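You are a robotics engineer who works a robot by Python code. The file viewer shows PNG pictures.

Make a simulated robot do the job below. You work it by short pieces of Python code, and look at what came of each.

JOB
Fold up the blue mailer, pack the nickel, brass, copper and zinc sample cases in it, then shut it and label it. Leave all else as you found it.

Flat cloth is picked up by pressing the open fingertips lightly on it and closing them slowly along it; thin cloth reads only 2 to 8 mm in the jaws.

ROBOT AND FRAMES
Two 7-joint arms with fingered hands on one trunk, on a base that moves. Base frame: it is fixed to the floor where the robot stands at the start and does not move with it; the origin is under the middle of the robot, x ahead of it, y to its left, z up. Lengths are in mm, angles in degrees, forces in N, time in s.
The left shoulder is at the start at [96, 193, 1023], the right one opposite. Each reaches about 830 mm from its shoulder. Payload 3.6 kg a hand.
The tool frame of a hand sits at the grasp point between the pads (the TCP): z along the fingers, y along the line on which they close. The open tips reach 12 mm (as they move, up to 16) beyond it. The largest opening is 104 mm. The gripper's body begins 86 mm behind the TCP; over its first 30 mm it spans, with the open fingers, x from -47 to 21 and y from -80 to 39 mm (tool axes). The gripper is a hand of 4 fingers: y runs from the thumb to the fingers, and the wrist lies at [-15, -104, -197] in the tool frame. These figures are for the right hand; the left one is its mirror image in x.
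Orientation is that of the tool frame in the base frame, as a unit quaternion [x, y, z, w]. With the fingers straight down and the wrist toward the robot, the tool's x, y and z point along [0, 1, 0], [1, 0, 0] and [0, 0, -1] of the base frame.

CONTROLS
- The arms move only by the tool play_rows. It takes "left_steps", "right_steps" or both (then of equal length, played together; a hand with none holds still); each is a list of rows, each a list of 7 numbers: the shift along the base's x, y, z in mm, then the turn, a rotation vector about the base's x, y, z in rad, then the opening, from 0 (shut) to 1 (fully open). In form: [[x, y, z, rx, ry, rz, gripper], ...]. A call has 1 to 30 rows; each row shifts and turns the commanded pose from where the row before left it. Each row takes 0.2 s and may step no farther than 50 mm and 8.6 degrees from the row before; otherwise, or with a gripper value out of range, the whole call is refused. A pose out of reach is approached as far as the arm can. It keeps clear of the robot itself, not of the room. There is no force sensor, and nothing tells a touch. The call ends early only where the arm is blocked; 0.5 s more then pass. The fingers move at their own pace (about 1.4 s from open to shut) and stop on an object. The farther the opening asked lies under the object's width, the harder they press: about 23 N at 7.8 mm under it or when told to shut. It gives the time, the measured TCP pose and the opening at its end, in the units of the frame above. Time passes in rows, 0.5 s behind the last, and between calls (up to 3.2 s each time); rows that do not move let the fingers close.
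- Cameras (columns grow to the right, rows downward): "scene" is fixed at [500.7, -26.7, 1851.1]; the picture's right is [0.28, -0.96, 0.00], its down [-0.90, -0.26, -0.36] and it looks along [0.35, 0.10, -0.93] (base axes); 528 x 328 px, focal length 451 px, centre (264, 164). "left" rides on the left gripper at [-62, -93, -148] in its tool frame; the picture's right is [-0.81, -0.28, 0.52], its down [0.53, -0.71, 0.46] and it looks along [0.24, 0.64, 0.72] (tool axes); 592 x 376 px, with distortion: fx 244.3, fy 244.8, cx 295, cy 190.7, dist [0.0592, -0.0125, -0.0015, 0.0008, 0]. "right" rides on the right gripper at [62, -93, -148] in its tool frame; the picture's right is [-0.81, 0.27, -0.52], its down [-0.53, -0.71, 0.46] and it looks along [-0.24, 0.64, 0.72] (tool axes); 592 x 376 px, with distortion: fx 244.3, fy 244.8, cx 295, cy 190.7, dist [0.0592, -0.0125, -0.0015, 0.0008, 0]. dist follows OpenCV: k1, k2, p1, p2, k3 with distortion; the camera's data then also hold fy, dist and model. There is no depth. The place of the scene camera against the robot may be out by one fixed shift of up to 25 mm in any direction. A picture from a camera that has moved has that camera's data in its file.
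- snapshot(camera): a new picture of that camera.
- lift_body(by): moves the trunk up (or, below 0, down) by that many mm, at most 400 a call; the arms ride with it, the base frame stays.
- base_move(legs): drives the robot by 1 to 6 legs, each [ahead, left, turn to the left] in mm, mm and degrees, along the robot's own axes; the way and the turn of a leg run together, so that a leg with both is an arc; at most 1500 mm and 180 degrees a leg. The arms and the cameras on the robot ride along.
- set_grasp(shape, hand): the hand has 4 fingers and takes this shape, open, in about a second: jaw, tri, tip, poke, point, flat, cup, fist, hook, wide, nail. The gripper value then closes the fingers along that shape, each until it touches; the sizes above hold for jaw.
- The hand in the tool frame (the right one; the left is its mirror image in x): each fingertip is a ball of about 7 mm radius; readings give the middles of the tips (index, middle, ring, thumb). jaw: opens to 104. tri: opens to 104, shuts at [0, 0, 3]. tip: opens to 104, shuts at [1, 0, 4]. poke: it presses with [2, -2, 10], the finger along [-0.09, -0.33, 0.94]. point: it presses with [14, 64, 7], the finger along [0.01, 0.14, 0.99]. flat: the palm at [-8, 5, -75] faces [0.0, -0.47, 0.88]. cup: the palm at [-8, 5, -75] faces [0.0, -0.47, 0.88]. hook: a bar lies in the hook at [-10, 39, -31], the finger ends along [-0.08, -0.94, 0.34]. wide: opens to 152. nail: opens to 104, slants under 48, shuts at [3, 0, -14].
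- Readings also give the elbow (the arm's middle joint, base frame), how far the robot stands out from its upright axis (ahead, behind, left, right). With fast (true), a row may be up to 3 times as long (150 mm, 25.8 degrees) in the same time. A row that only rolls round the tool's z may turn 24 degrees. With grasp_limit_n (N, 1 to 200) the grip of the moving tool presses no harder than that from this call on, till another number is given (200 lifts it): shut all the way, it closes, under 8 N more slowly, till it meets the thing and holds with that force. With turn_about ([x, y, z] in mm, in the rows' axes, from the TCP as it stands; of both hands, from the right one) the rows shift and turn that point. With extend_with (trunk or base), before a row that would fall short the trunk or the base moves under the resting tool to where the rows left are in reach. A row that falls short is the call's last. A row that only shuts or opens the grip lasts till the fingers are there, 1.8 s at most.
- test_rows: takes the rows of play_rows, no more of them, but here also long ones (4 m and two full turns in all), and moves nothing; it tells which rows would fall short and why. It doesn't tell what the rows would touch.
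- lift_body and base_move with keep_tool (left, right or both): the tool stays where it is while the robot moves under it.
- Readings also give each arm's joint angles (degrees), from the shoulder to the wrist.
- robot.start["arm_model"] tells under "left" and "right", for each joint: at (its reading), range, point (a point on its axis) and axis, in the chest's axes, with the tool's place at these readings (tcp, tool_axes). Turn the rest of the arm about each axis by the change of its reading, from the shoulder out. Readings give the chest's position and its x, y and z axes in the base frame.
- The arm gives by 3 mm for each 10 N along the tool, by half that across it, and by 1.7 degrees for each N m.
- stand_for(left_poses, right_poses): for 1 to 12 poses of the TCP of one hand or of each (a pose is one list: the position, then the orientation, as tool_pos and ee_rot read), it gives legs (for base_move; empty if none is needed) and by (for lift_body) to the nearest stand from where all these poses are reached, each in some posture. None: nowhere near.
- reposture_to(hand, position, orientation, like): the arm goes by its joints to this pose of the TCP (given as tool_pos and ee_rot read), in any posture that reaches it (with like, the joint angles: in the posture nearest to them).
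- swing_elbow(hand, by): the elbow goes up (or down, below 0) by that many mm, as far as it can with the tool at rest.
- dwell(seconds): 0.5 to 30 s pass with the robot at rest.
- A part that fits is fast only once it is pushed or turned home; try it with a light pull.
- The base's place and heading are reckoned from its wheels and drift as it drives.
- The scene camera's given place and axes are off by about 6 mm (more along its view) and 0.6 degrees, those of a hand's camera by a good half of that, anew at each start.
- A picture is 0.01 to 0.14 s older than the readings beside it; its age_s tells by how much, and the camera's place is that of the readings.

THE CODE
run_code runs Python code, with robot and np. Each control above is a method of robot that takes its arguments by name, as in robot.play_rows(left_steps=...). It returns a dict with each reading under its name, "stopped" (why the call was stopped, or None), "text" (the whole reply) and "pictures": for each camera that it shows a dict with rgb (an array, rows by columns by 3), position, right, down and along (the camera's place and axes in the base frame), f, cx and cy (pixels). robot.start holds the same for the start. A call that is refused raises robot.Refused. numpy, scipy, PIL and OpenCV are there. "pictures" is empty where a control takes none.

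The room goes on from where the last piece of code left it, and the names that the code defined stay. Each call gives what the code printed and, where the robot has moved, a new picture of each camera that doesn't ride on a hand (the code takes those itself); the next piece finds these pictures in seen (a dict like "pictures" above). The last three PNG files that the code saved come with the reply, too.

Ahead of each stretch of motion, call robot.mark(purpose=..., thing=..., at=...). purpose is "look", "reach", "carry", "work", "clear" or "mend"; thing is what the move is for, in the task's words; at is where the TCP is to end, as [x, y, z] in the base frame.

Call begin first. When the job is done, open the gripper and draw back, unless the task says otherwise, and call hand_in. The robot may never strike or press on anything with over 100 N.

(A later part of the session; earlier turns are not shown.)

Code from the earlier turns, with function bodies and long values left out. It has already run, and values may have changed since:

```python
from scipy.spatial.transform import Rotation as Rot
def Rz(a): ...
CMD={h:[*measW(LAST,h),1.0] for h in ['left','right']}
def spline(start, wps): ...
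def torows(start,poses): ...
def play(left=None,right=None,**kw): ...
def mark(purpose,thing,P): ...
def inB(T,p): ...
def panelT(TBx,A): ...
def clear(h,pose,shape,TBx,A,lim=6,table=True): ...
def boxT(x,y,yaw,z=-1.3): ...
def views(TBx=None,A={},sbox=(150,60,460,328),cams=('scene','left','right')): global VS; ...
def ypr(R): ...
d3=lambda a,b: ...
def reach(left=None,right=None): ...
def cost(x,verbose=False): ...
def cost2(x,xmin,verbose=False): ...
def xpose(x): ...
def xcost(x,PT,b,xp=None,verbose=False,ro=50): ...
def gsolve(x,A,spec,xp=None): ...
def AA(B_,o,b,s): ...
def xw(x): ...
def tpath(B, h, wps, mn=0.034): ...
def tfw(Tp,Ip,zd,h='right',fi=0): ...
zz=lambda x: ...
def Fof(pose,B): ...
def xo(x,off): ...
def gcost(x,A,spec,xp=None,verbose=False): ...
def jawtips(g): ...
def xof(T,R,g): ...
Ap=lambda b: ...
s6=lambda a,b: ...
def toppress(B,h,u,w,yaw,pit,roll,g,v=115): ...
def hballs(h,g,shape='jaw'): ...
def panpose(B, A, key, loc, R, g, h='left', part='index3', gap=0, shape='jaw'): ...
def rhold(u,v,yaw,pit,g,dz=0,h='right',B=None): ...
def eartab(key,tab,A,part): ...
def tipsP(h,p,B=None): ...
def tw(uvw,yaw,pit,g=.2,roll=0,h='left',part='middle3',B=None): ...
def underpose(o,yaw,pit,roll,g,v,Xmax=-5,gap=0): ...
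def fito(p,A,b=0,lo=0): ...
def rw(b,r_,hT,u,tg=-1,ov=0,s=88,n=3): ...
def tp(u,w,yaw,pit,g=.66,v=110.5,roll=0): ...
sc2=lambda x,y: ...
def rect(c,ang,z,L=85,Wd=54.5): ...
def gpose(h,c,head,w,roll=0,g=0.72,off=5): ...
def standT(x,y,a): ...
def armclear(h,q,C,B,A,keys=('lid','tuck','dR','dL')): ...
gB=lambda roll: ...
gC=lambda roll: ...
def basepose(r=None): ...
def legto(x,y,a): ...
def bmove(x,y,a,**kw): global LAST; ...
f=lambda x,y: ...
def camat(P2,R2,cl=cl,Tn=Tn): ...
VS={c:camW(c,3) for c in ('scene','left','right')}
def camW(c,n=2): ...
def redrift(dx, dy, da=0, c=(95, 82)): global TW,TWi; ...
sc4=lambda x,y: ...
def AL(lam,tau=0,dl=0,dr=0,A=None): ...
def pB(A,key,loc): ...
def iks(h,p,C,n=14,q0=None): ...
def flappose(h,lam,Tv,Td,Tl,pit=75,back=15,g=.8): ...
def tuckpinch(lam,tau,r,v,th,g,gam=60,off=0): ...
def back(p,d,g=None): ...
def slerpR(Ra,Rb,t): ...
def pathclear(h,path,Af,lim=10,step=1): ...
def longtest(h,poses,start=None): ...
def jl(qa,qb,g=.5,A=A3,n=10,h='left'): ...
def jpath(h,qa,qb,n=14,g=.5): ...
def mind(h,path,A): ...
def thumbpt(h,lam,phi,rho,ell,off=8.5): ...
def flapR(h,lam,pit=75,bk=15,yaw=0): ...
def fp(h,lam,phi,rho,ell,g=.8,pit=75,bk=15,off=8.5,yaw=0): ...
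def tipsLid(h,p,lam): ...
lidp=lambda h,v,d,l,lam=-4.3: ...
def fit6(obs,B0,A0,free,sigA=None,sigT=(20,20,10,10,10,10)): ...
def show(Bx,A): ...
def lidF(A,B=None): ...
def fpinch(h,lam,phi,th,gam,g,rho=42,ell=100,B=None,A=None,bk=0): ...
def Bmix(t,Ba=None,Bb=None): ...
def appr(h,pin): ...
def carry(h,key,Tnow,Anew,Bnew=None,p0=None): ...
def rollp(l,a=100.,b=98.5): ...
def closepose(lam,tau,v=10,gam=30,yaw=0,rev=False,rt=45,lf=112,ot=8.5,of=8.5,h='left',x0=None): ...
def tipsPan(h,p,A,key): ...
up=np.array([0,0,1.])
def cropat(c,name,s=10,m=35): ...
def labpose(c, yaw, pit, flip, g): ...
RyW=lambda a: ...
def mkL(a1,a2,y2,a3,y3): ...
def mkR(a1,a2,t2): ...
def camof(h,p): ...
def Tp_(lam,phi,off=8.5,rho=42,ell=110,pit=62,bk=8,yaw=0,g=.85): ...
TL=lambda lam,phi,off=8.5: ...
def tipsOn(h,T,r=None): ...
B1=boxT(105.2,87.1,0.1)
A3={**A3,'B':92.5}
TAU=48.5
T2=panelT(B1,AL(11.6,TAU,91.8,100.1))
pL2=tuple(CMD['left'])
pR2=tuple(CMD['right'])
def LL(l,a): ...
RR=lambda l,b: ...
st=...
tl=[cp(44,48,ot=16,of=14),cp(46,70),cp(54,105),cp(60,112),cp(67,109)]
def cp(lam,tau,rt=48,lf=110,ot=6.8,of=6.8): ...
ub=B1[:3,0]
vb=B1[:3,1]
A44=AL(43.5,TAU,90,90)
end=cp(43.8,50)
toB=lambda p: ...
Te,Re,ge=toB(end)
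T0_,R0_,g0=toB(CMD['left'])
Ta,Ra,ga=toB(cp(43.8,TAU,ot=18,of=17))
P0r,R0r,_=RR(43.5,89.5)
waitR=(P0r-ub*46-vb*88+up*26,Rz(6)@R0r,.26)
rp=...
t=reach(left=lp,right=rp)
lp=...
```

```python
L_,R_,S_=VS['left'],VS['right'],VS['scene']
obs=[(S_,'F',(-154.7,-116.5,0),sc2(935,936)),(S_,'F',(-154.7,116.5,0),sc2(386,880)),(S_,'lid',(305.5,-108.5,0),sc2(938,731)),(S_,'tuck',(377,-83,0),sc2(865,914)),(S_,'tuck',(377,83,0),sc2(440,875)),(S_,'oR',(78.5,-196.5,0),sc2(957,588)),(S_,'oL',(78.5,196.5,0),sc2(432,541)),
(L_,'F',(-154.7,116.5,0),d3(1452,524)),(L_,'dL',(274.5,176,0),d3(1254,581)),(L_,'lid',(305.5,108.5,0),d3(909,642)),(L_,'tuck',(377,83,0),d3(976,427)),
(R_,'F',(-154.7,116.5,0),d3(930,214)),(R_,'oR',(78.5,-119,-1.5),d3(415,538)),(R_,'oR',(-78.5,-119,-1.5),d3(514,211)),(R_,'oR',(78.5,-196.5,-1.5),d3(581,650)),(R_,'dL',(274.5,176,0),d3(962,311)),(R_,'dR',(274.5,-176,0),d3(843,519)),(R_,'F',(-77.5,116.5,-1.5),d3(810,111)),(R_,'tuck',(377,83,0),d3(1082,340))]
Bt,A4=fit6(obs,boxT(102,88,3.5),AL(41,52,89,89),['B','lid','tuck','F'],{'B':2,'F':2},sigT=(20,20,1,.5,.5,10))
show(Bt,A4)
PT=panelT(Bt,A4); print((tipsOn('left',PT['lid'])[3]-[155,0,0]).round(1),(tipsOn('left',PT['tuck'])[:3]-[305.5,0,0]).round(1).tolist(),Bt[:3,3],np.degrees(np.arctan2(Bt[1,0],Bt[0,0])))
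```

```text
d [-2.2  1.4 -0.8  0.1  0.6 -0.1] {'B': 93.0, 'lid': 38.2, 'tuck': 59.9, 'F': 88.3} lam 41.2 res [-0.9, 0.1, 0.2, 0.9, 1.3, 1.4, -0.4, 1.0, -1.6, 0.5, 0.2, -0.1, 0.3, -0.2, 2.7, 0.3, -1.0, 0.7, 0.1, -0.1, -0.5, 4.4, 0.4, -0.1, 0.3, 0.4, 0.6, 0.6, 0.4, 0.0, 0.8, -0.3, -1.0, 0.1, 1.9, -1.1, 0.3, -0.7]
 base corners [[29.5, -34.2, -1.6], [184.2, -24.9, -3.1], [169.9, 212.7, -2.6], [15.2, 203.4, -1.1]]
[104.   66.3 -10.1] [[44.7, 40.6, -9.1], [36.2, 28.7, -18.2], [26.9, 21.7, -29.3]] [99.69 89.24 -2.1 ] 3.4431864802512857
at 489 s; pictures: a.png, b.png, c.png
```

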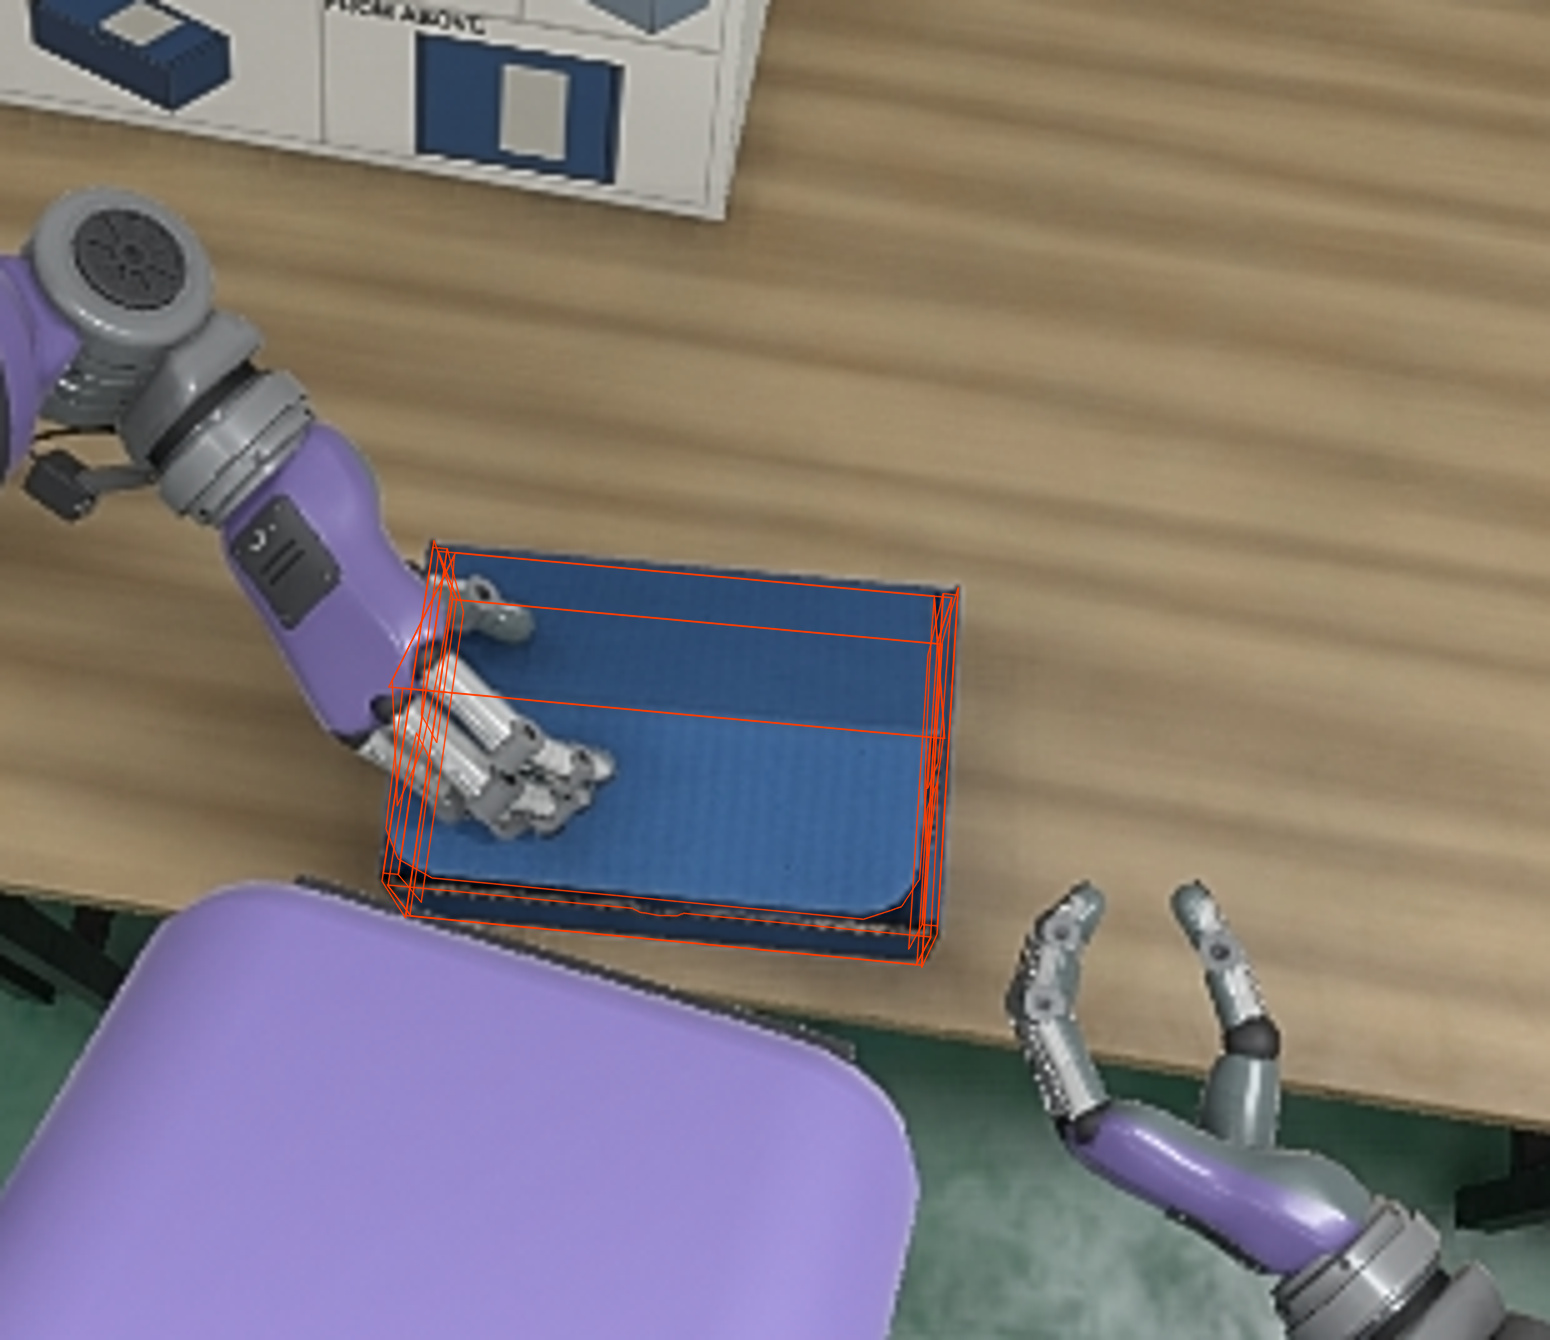

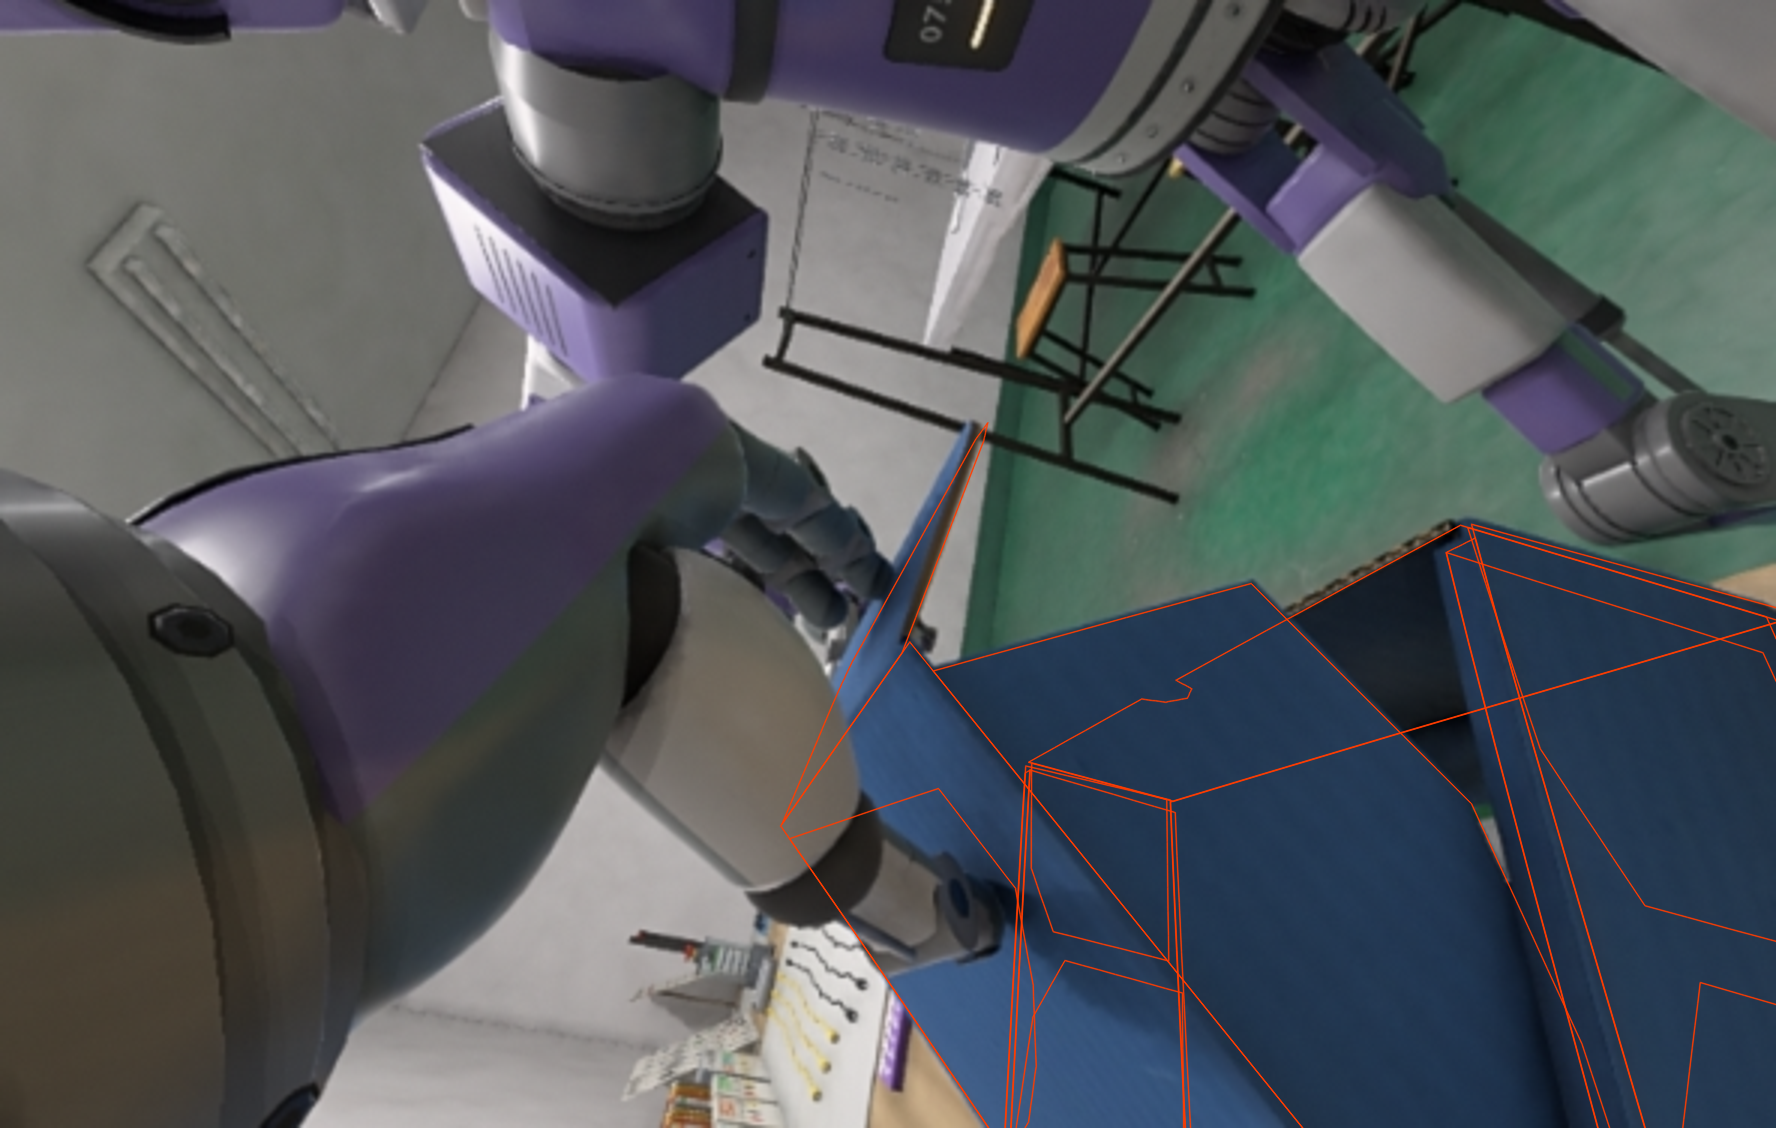

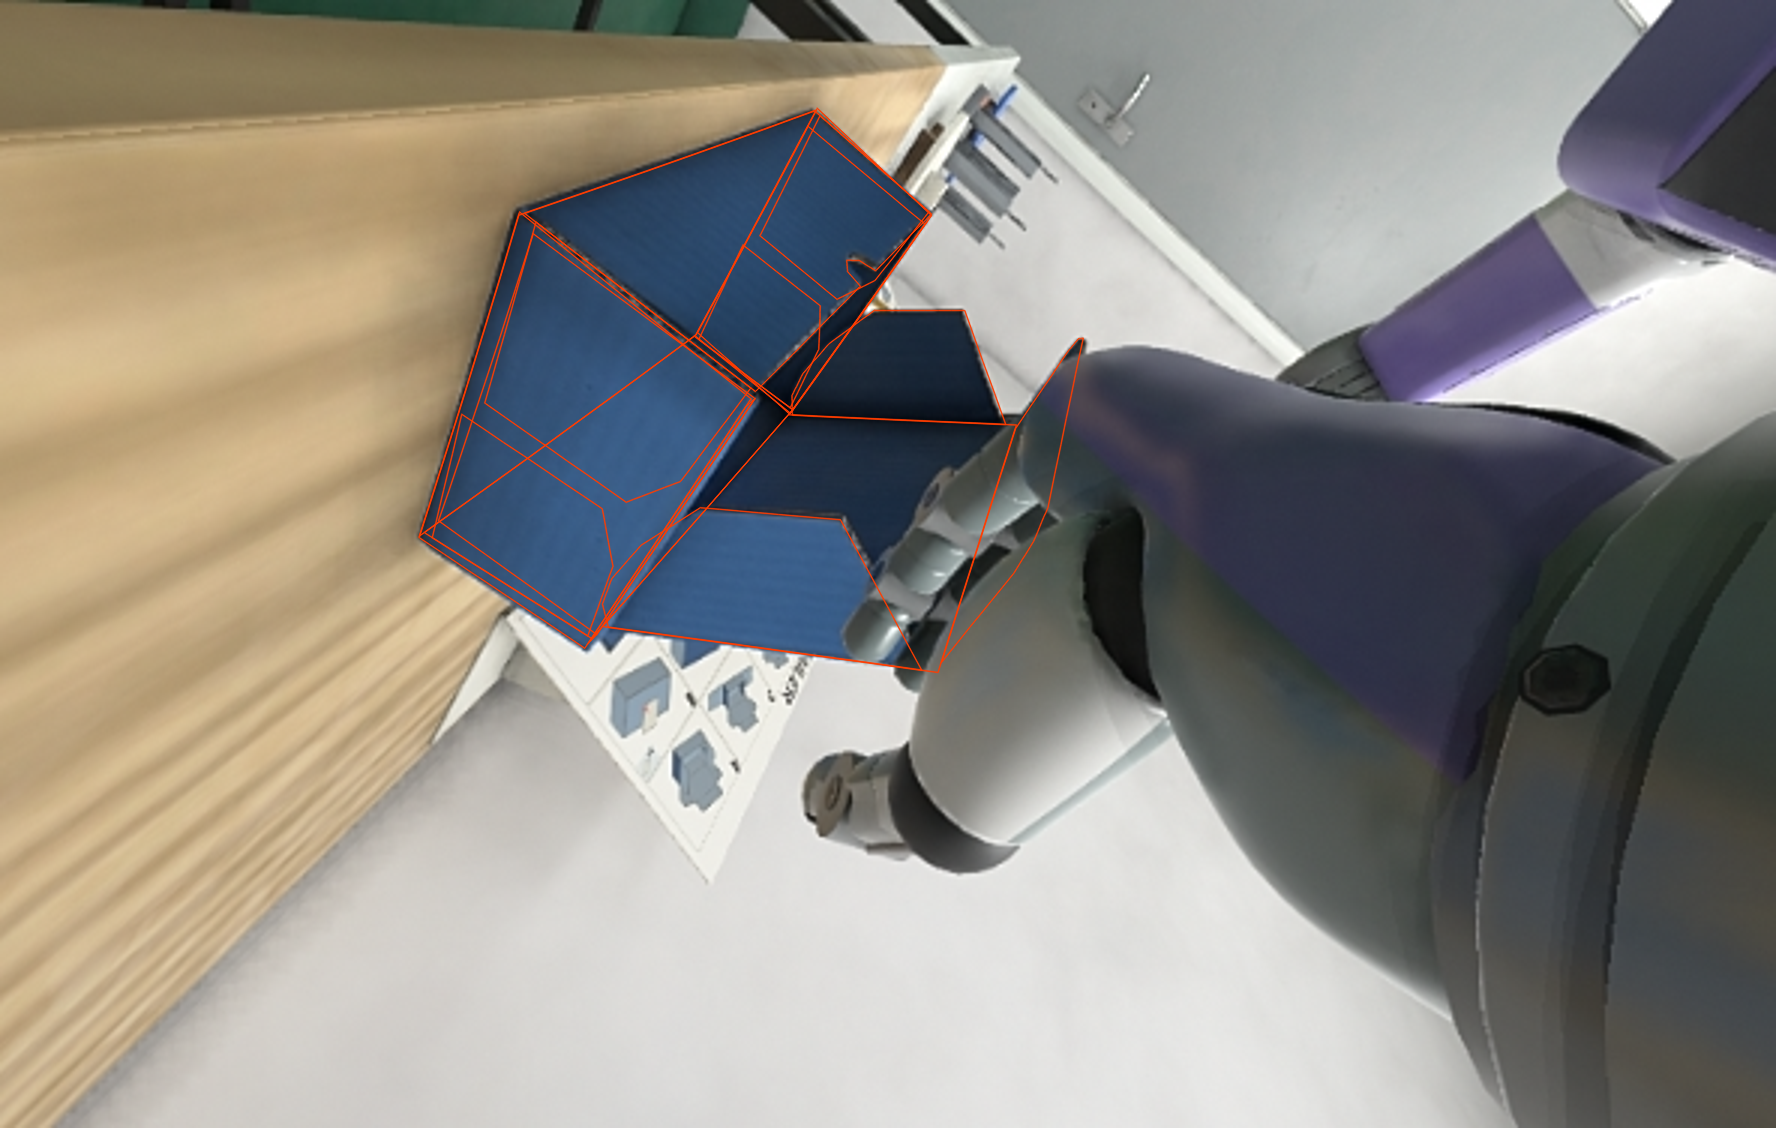

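```python
B1=boxT(99.7,89.2,3.45); A3={**A3,'B':92.5,'F':88.3}
def cp(lam,tau,rt=45,lf=105,ot=8.0,of=8.3,yaw=32): return closepose(lam,tau,66,45,yaw,True,rt,lf,ot,of)[0]
p=cp(41.5,59); print(p[0]-CMD['left'][0],np.degrees(Rot.from_matrix(p[1]@CMD['left'][1].T).as_rotvec()),p[2],CMD['left'][2])
# each step is chosen so that the opening changes by at least 0.035
st=[(42,63),(43.5,72),(45,82),(47,91),(49,99),(51.5,106),(54,112),(56,113),(57.5,113)]
lp=[cp(*s) for s in st]; print([round(p[2],3) for p in lp],[round(np.degrees(Rot.from_matrix(b[1]@a[1].T).magnitude()),1) for a,b in zip([CMD['left']]+lp,lp)])
for s,p in zip(st[::2],lp[::2]): print(s,clear('left',p,'jaw',B1,AL(*s,89,89),lim=10))
print(longtest('left',lp+[cp(62,113),cp(67,110)]).split('\n')[0])
```

```text
[-0.99 -0.94  0.11] [ 0.   -0.32  4.76] 0.7664499773974146 0.7512794150085446
[0.755, 0.725, 0.686, 0.645, 0.605, 0.566, 0.531, 0.525, 0.525] [np.float64(5.5), np.float64(5.8), np.float64(6.3), np.float64(6.3), np.float64(5.7), np.float64(5.7), np.float64(5.2), np.float64(2.5), np.float64(1.5)]
(42, 63) {'lid': (-1.2, 'th3', 'out'), 'tuck': (-0.5, 'index3', 'out')}
(45, 82) {'lid': (-1.1, 'th3', 'out'), 'tuck': (-0.4, 'index3', 'out')}
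(49, 99) {'lid': (-1.4, 'th3', 'out'), 'tuck': (-0.7, 'index3', 'out'), 'dL': (6.1, 'thball', 'out')}
(54, 112) {'lid': (-1.2, 'th3', 'out'), 'tuck': (-0.5, 'index3', 'out'), 'dL': (3.6, 'thball', 'out')}
(57.5, 113) {'lid': (-1.4, 'th3', 'out'), 'tuck': (-0.7, 'index3', 'out'), 'dL': (3.3, 'thball', 'out')}
every row is in reach
at 489 s; pictures: scene
```

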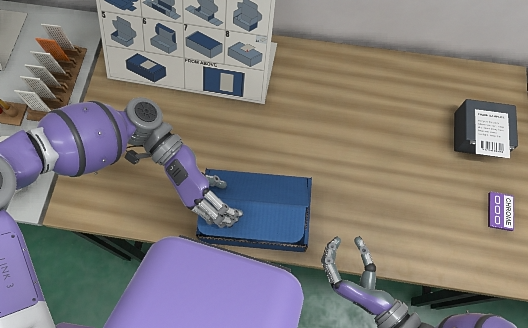

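```python
st=[(42,63),(43.5,74),(45,83),(47,91),(49,99),(51.5,106),(54,112),(56,112.5),(57.5,112.5)]
gs=[CMD['left'][2],.715,.68,.645,.606,.567,.53,.53,.53]
lp=[(*cp(*s,yaw=y)[:2],g) for s,y,g in zip(st,np.linspace(27.5,31,9),gs)]
mark('work','tuck flap of the blue mailer',lp[-1][0])
r=play(left=lp)
views(B1,AL(57.5,112,89,89),sbox=(120,60,430,328))
```

```text
t 491.6 stopped: None chest [334.1, 1.4, 1192.4]
left W [ 55.98 143.   130.52] err [ 0.15  0.45 -0.29] [-0.   -0.09 -0.05] w 53.1 q [-40.0, 128.2, 39.8, 120.0, -18.8, 28.0, 1.0] 
   tips [[-5.7, 36.1, 4.2], [11.0, 33.8, 3.7], [27.0, 29.2, -0.5], [1.0, -33.3, 3.2]]
at 492 s; pictures: scene, a.png, b.png, c.png
```

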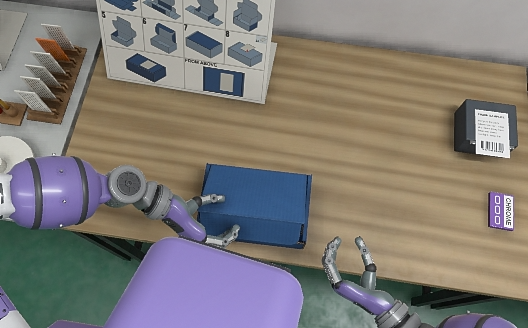

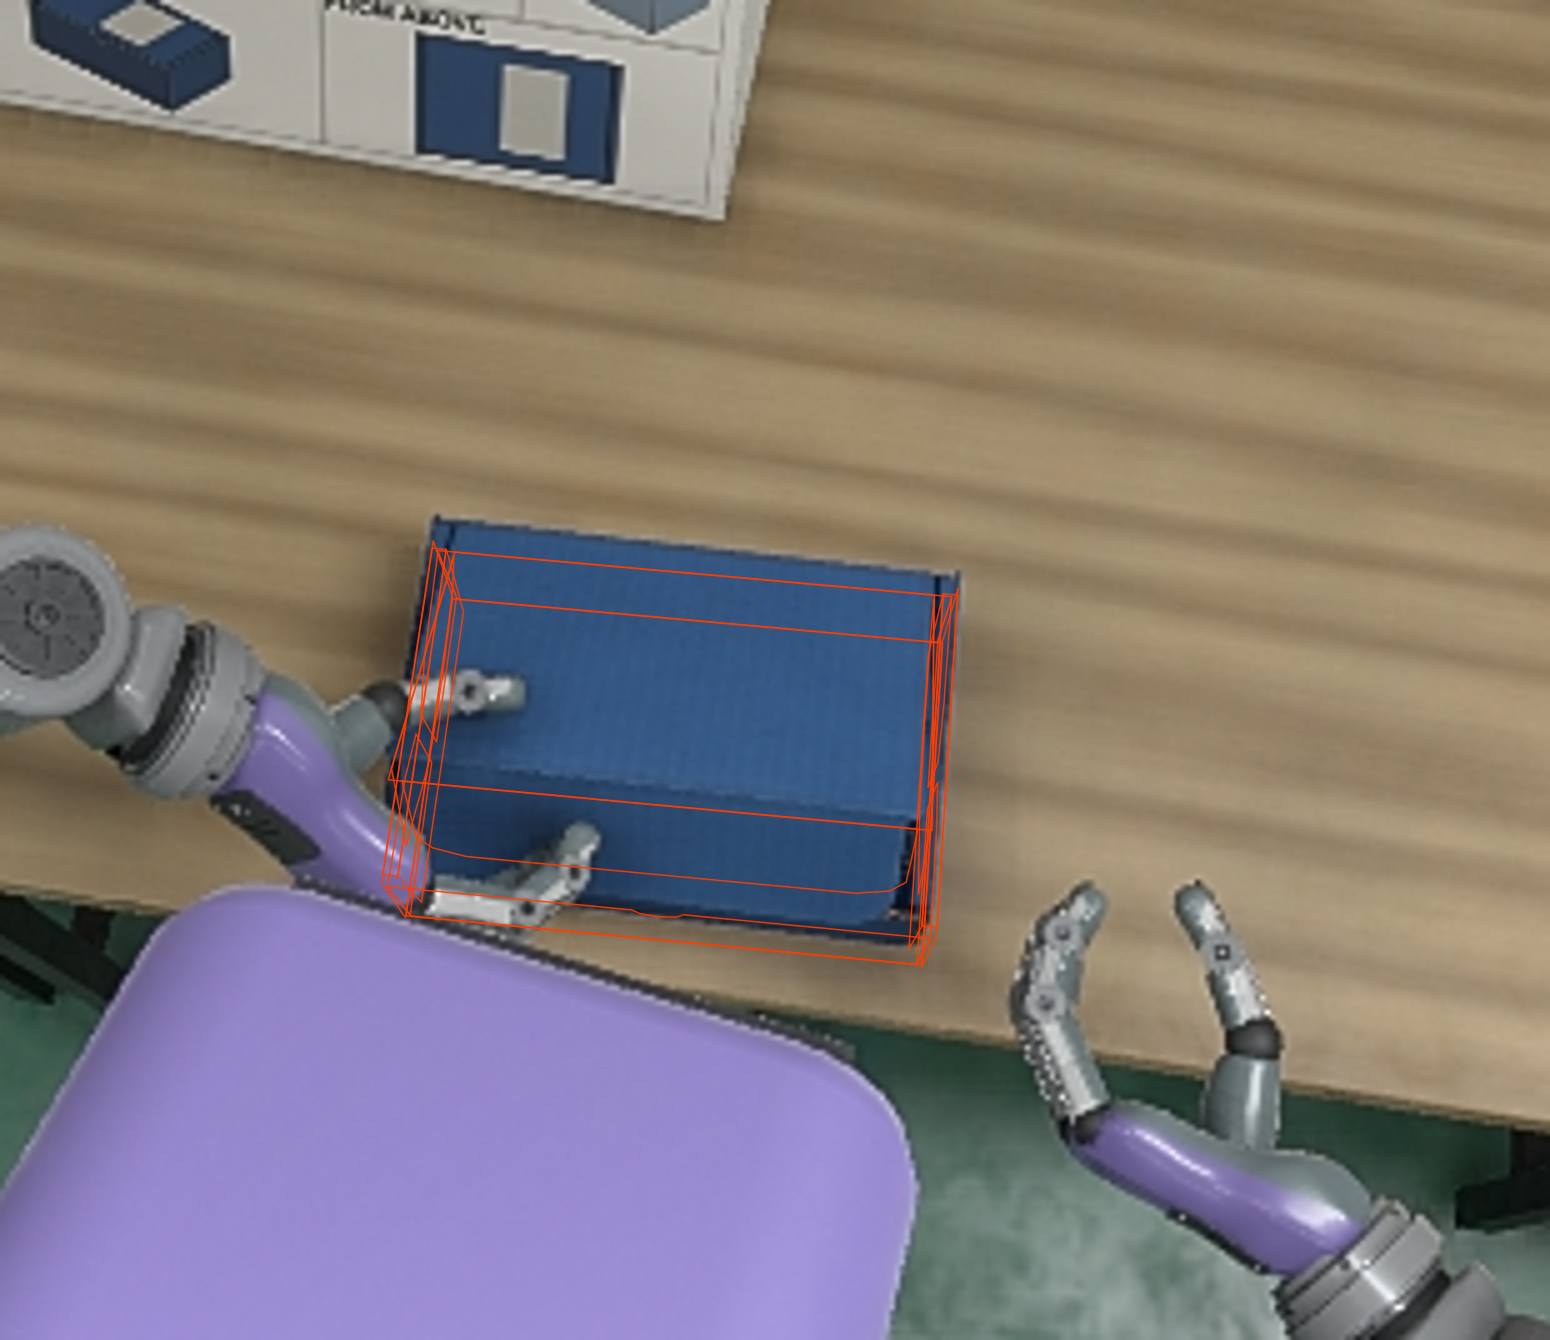

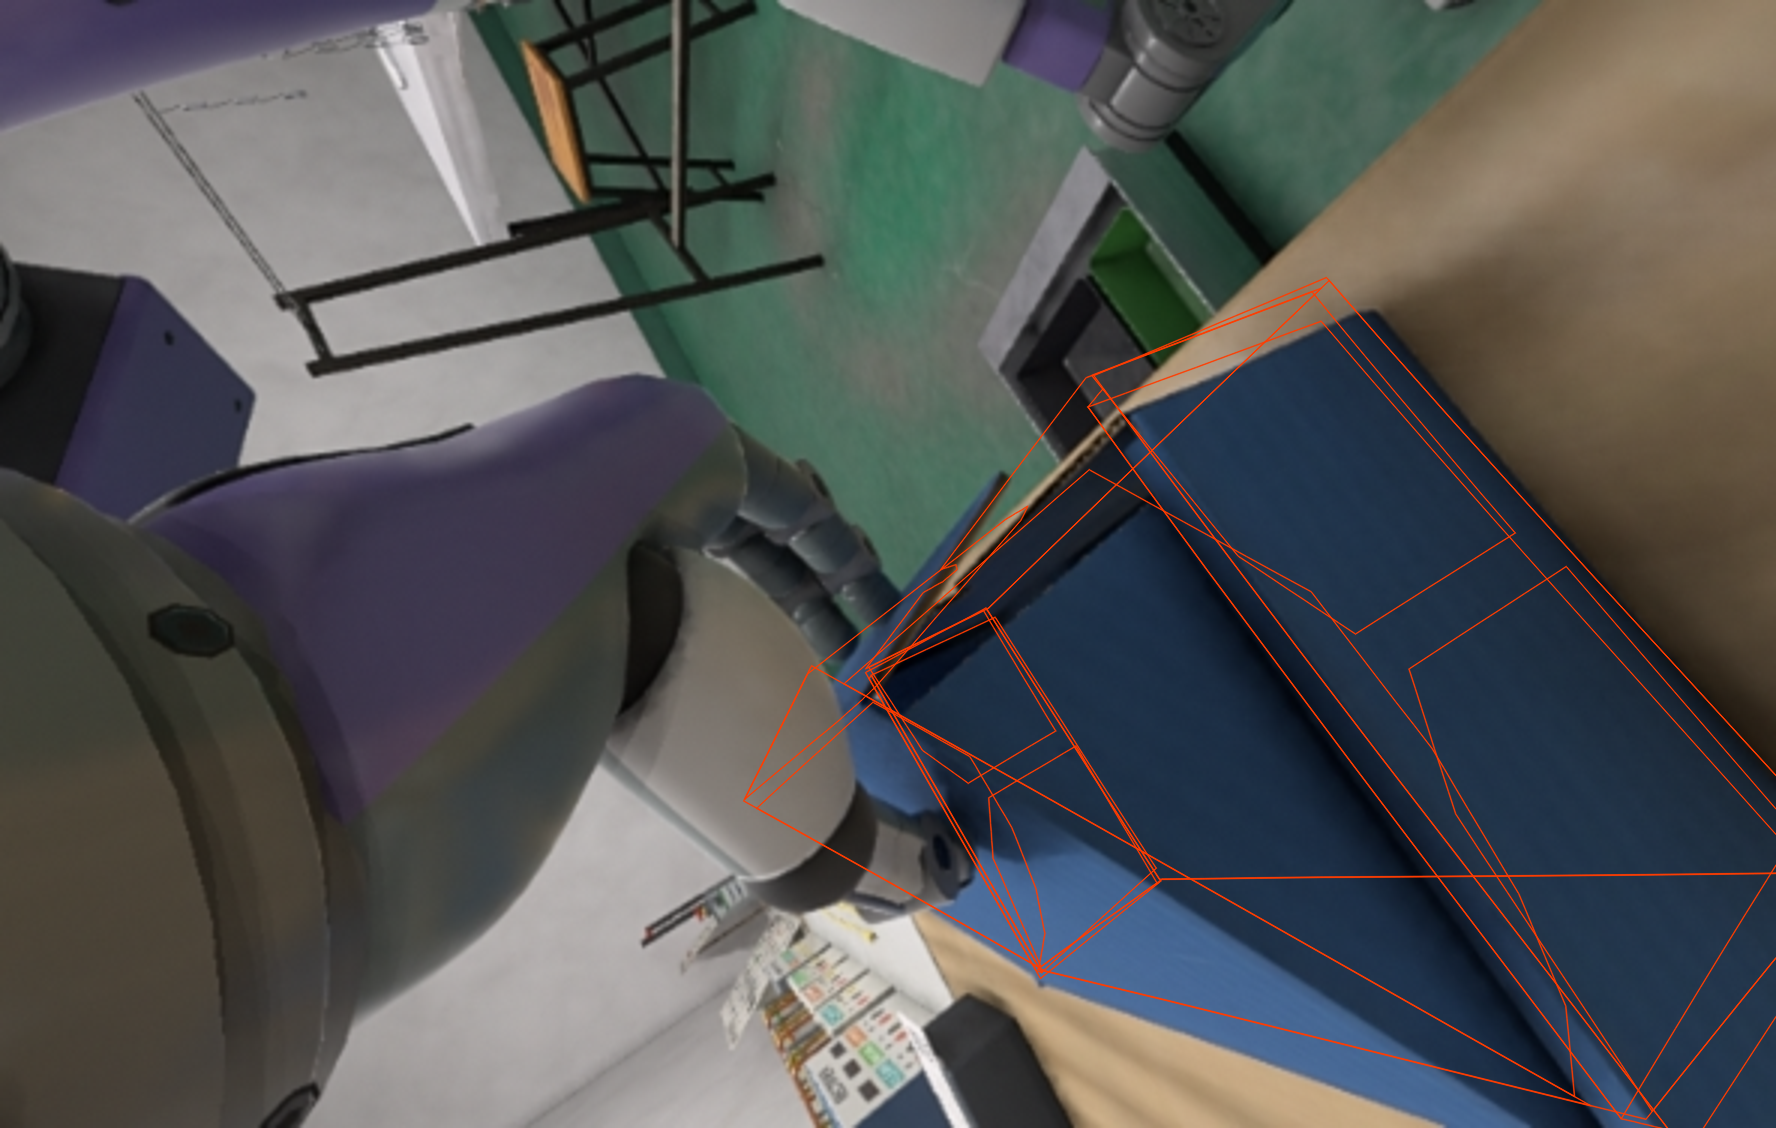

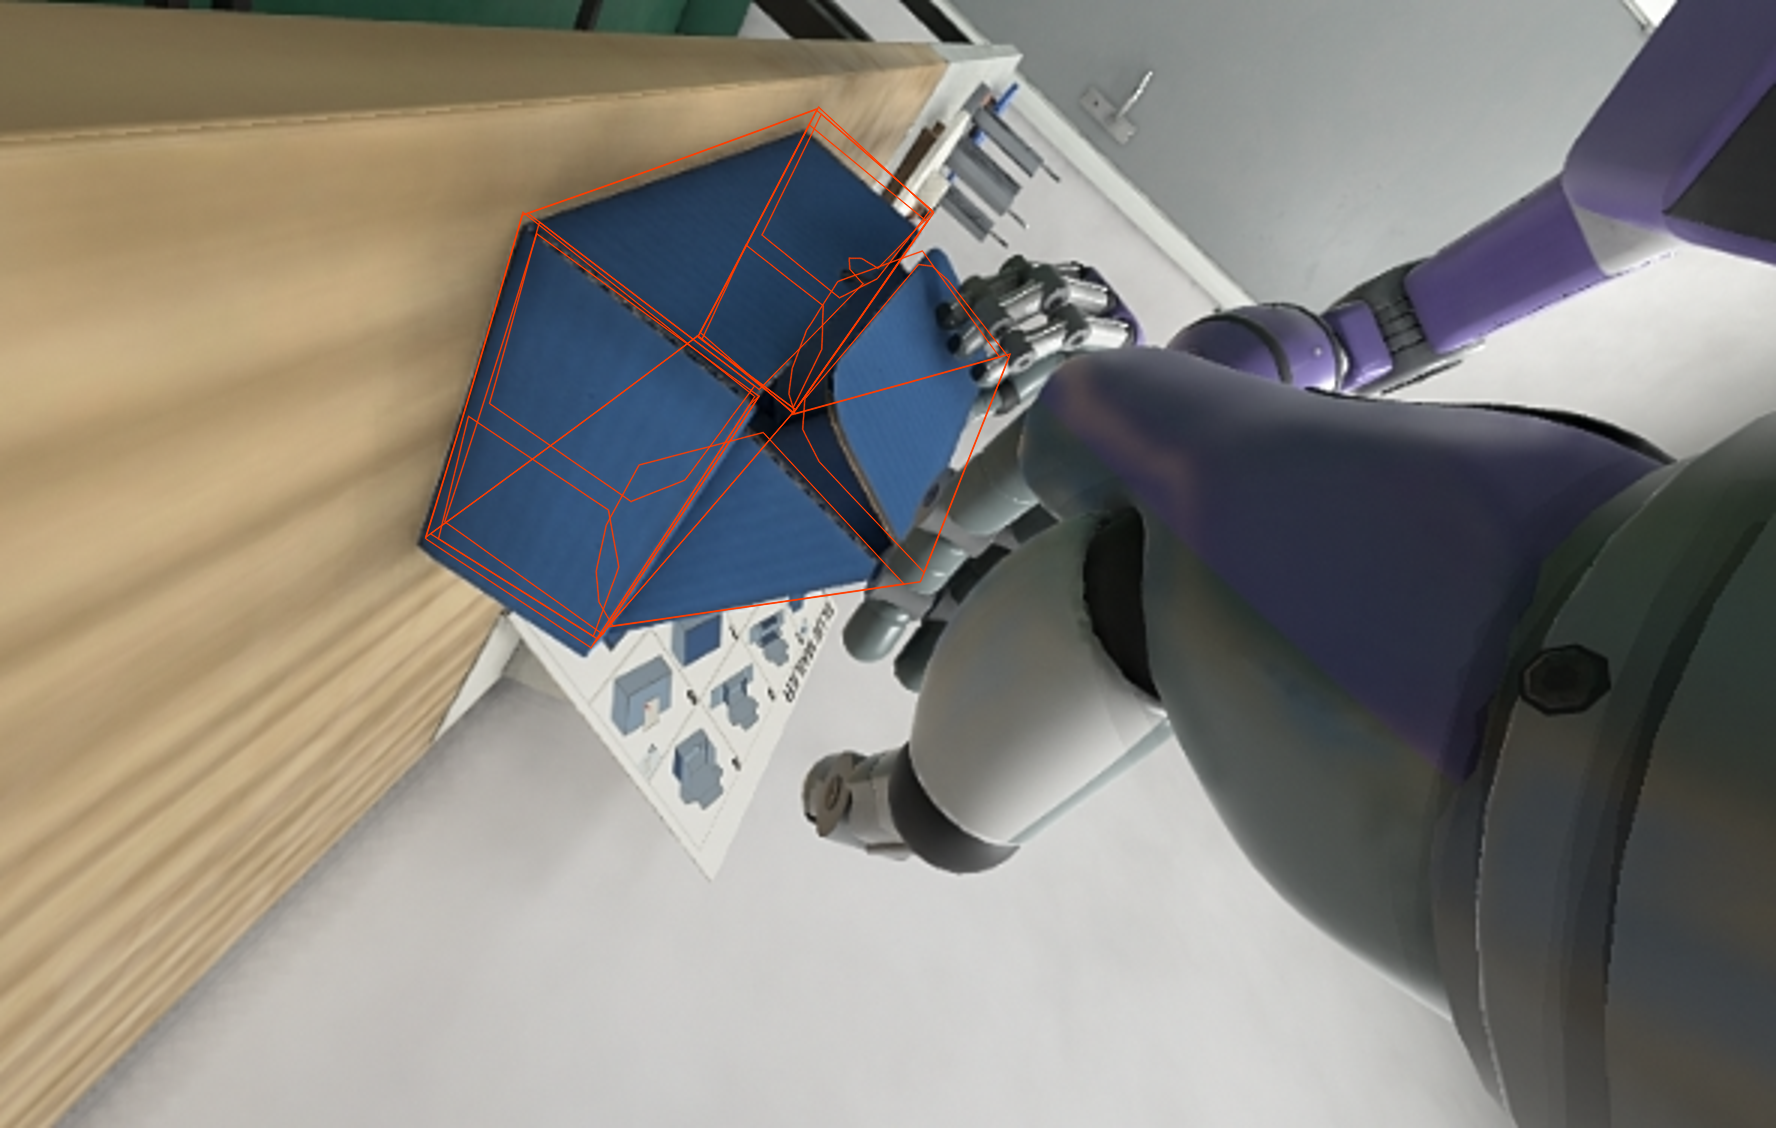

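```python
L_,R_,S_=VS['left'],VS['right'],VS['scene']
obs=[(S_,'F',(-154.7,-116.5,0),sc2(924,917)),(S_,'lid',(305.5,-108.5,0),sc2(922,817)),(S_,'tuck',(377,-83,0),sc2(852,925)),(S_,'oR',(78.5,-196.5,0),sc2(958,573)),(S_,'oL',(78.5,196.5,0),sc2(435,517)),
(L_,'F',(-154.7,116.5,0),d3(1123,410)),(L_,'oL',(-78.5,119,-1.5),d3(1375,311)),(L_,'oR',(78.5,-196.5,0),d3(1041,985)),(L_,'tuck',(377,83,0),d3(1004,475)),
(R_,'F',(-154.7,116.5,0),d3(915,230)),(R_,'oR',(78.5,-119,-1.5),d3(418,546)),(R_,'oR',(-78.5,-119,-1.5),d3(520,228)),(R_,'oR',(78.5,-196.5,-1.5),d3(584,657)),(R_,'F',(-77.5,116.5,-1.5),d3(800,131)),(R_,'tuck',(377,83,0),d3(928,252)),(R_,'tuck',(377,-83,0),d3(834,370)),(R_,'dR',(274.5,-176,0),d3(742,425)),(R_,'dR',(299,-108.5,0),d3(890,572))]
obs=obs[:-2]
Bt,A4=fit6(obs,boxT(109,89,2.5),AL(59,92,89,89),['B','lid','tuck','F'],{'B':2,'F':2},sigT=(20,20,1,.5,.5,10))
show(Bt,A4)
PT=panelT(Bt,A4); print((tipsOn('left',PT['lid'])[3]-[155,0,0]).round(1),(tipsOn('left',PT['tuck'])[:3]-[305.5,0,0]).round(1).tolist(),Bt[:3,3],np.degrees(np.arctan2(Bt[1,0],Bt[0,0])),pB(A4,'tuck',[377,0,0]))
```

```text
d [-0.2  0.8 -0.  -0.3 -0.1 -0.8] {'B': 91.0, 'lid': 58.8, 'tuck': 93.3, 'F': 87.7} lam 59.9 res [0.0, 1.9, 0.6, 1.0, -1.3, -0.1, 1.0, 0.7, 1.2, -0.2, 1.1, 0.4, 0.1, -2.5, 1.0, 1.8, -0.5, 3.4, 1.7, -0.9, -0.3, 1.9, 0.4, 0.2, -0.2, 0.8, 1.8, -1.1, 1.1, -1.0, -0.8, -0.5]
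 base corners [[34.9, -31.5, -0.9], [189.8, -26.8, -0.7], [182.6, 211.1, -1.7], [27.7, 206.4, -2.0]]
[115.4  64.3  -6.8] [[46.1, 40.8, -6.0], [32.7, 31.8, -10.9], [17.3, 26.7, -16.5]] [108.72  89.77  -1.35] 1.7346781465790055 [-86.39   0.    89.31]
at 492 s; pictures: a.png, b.png, c.png
```

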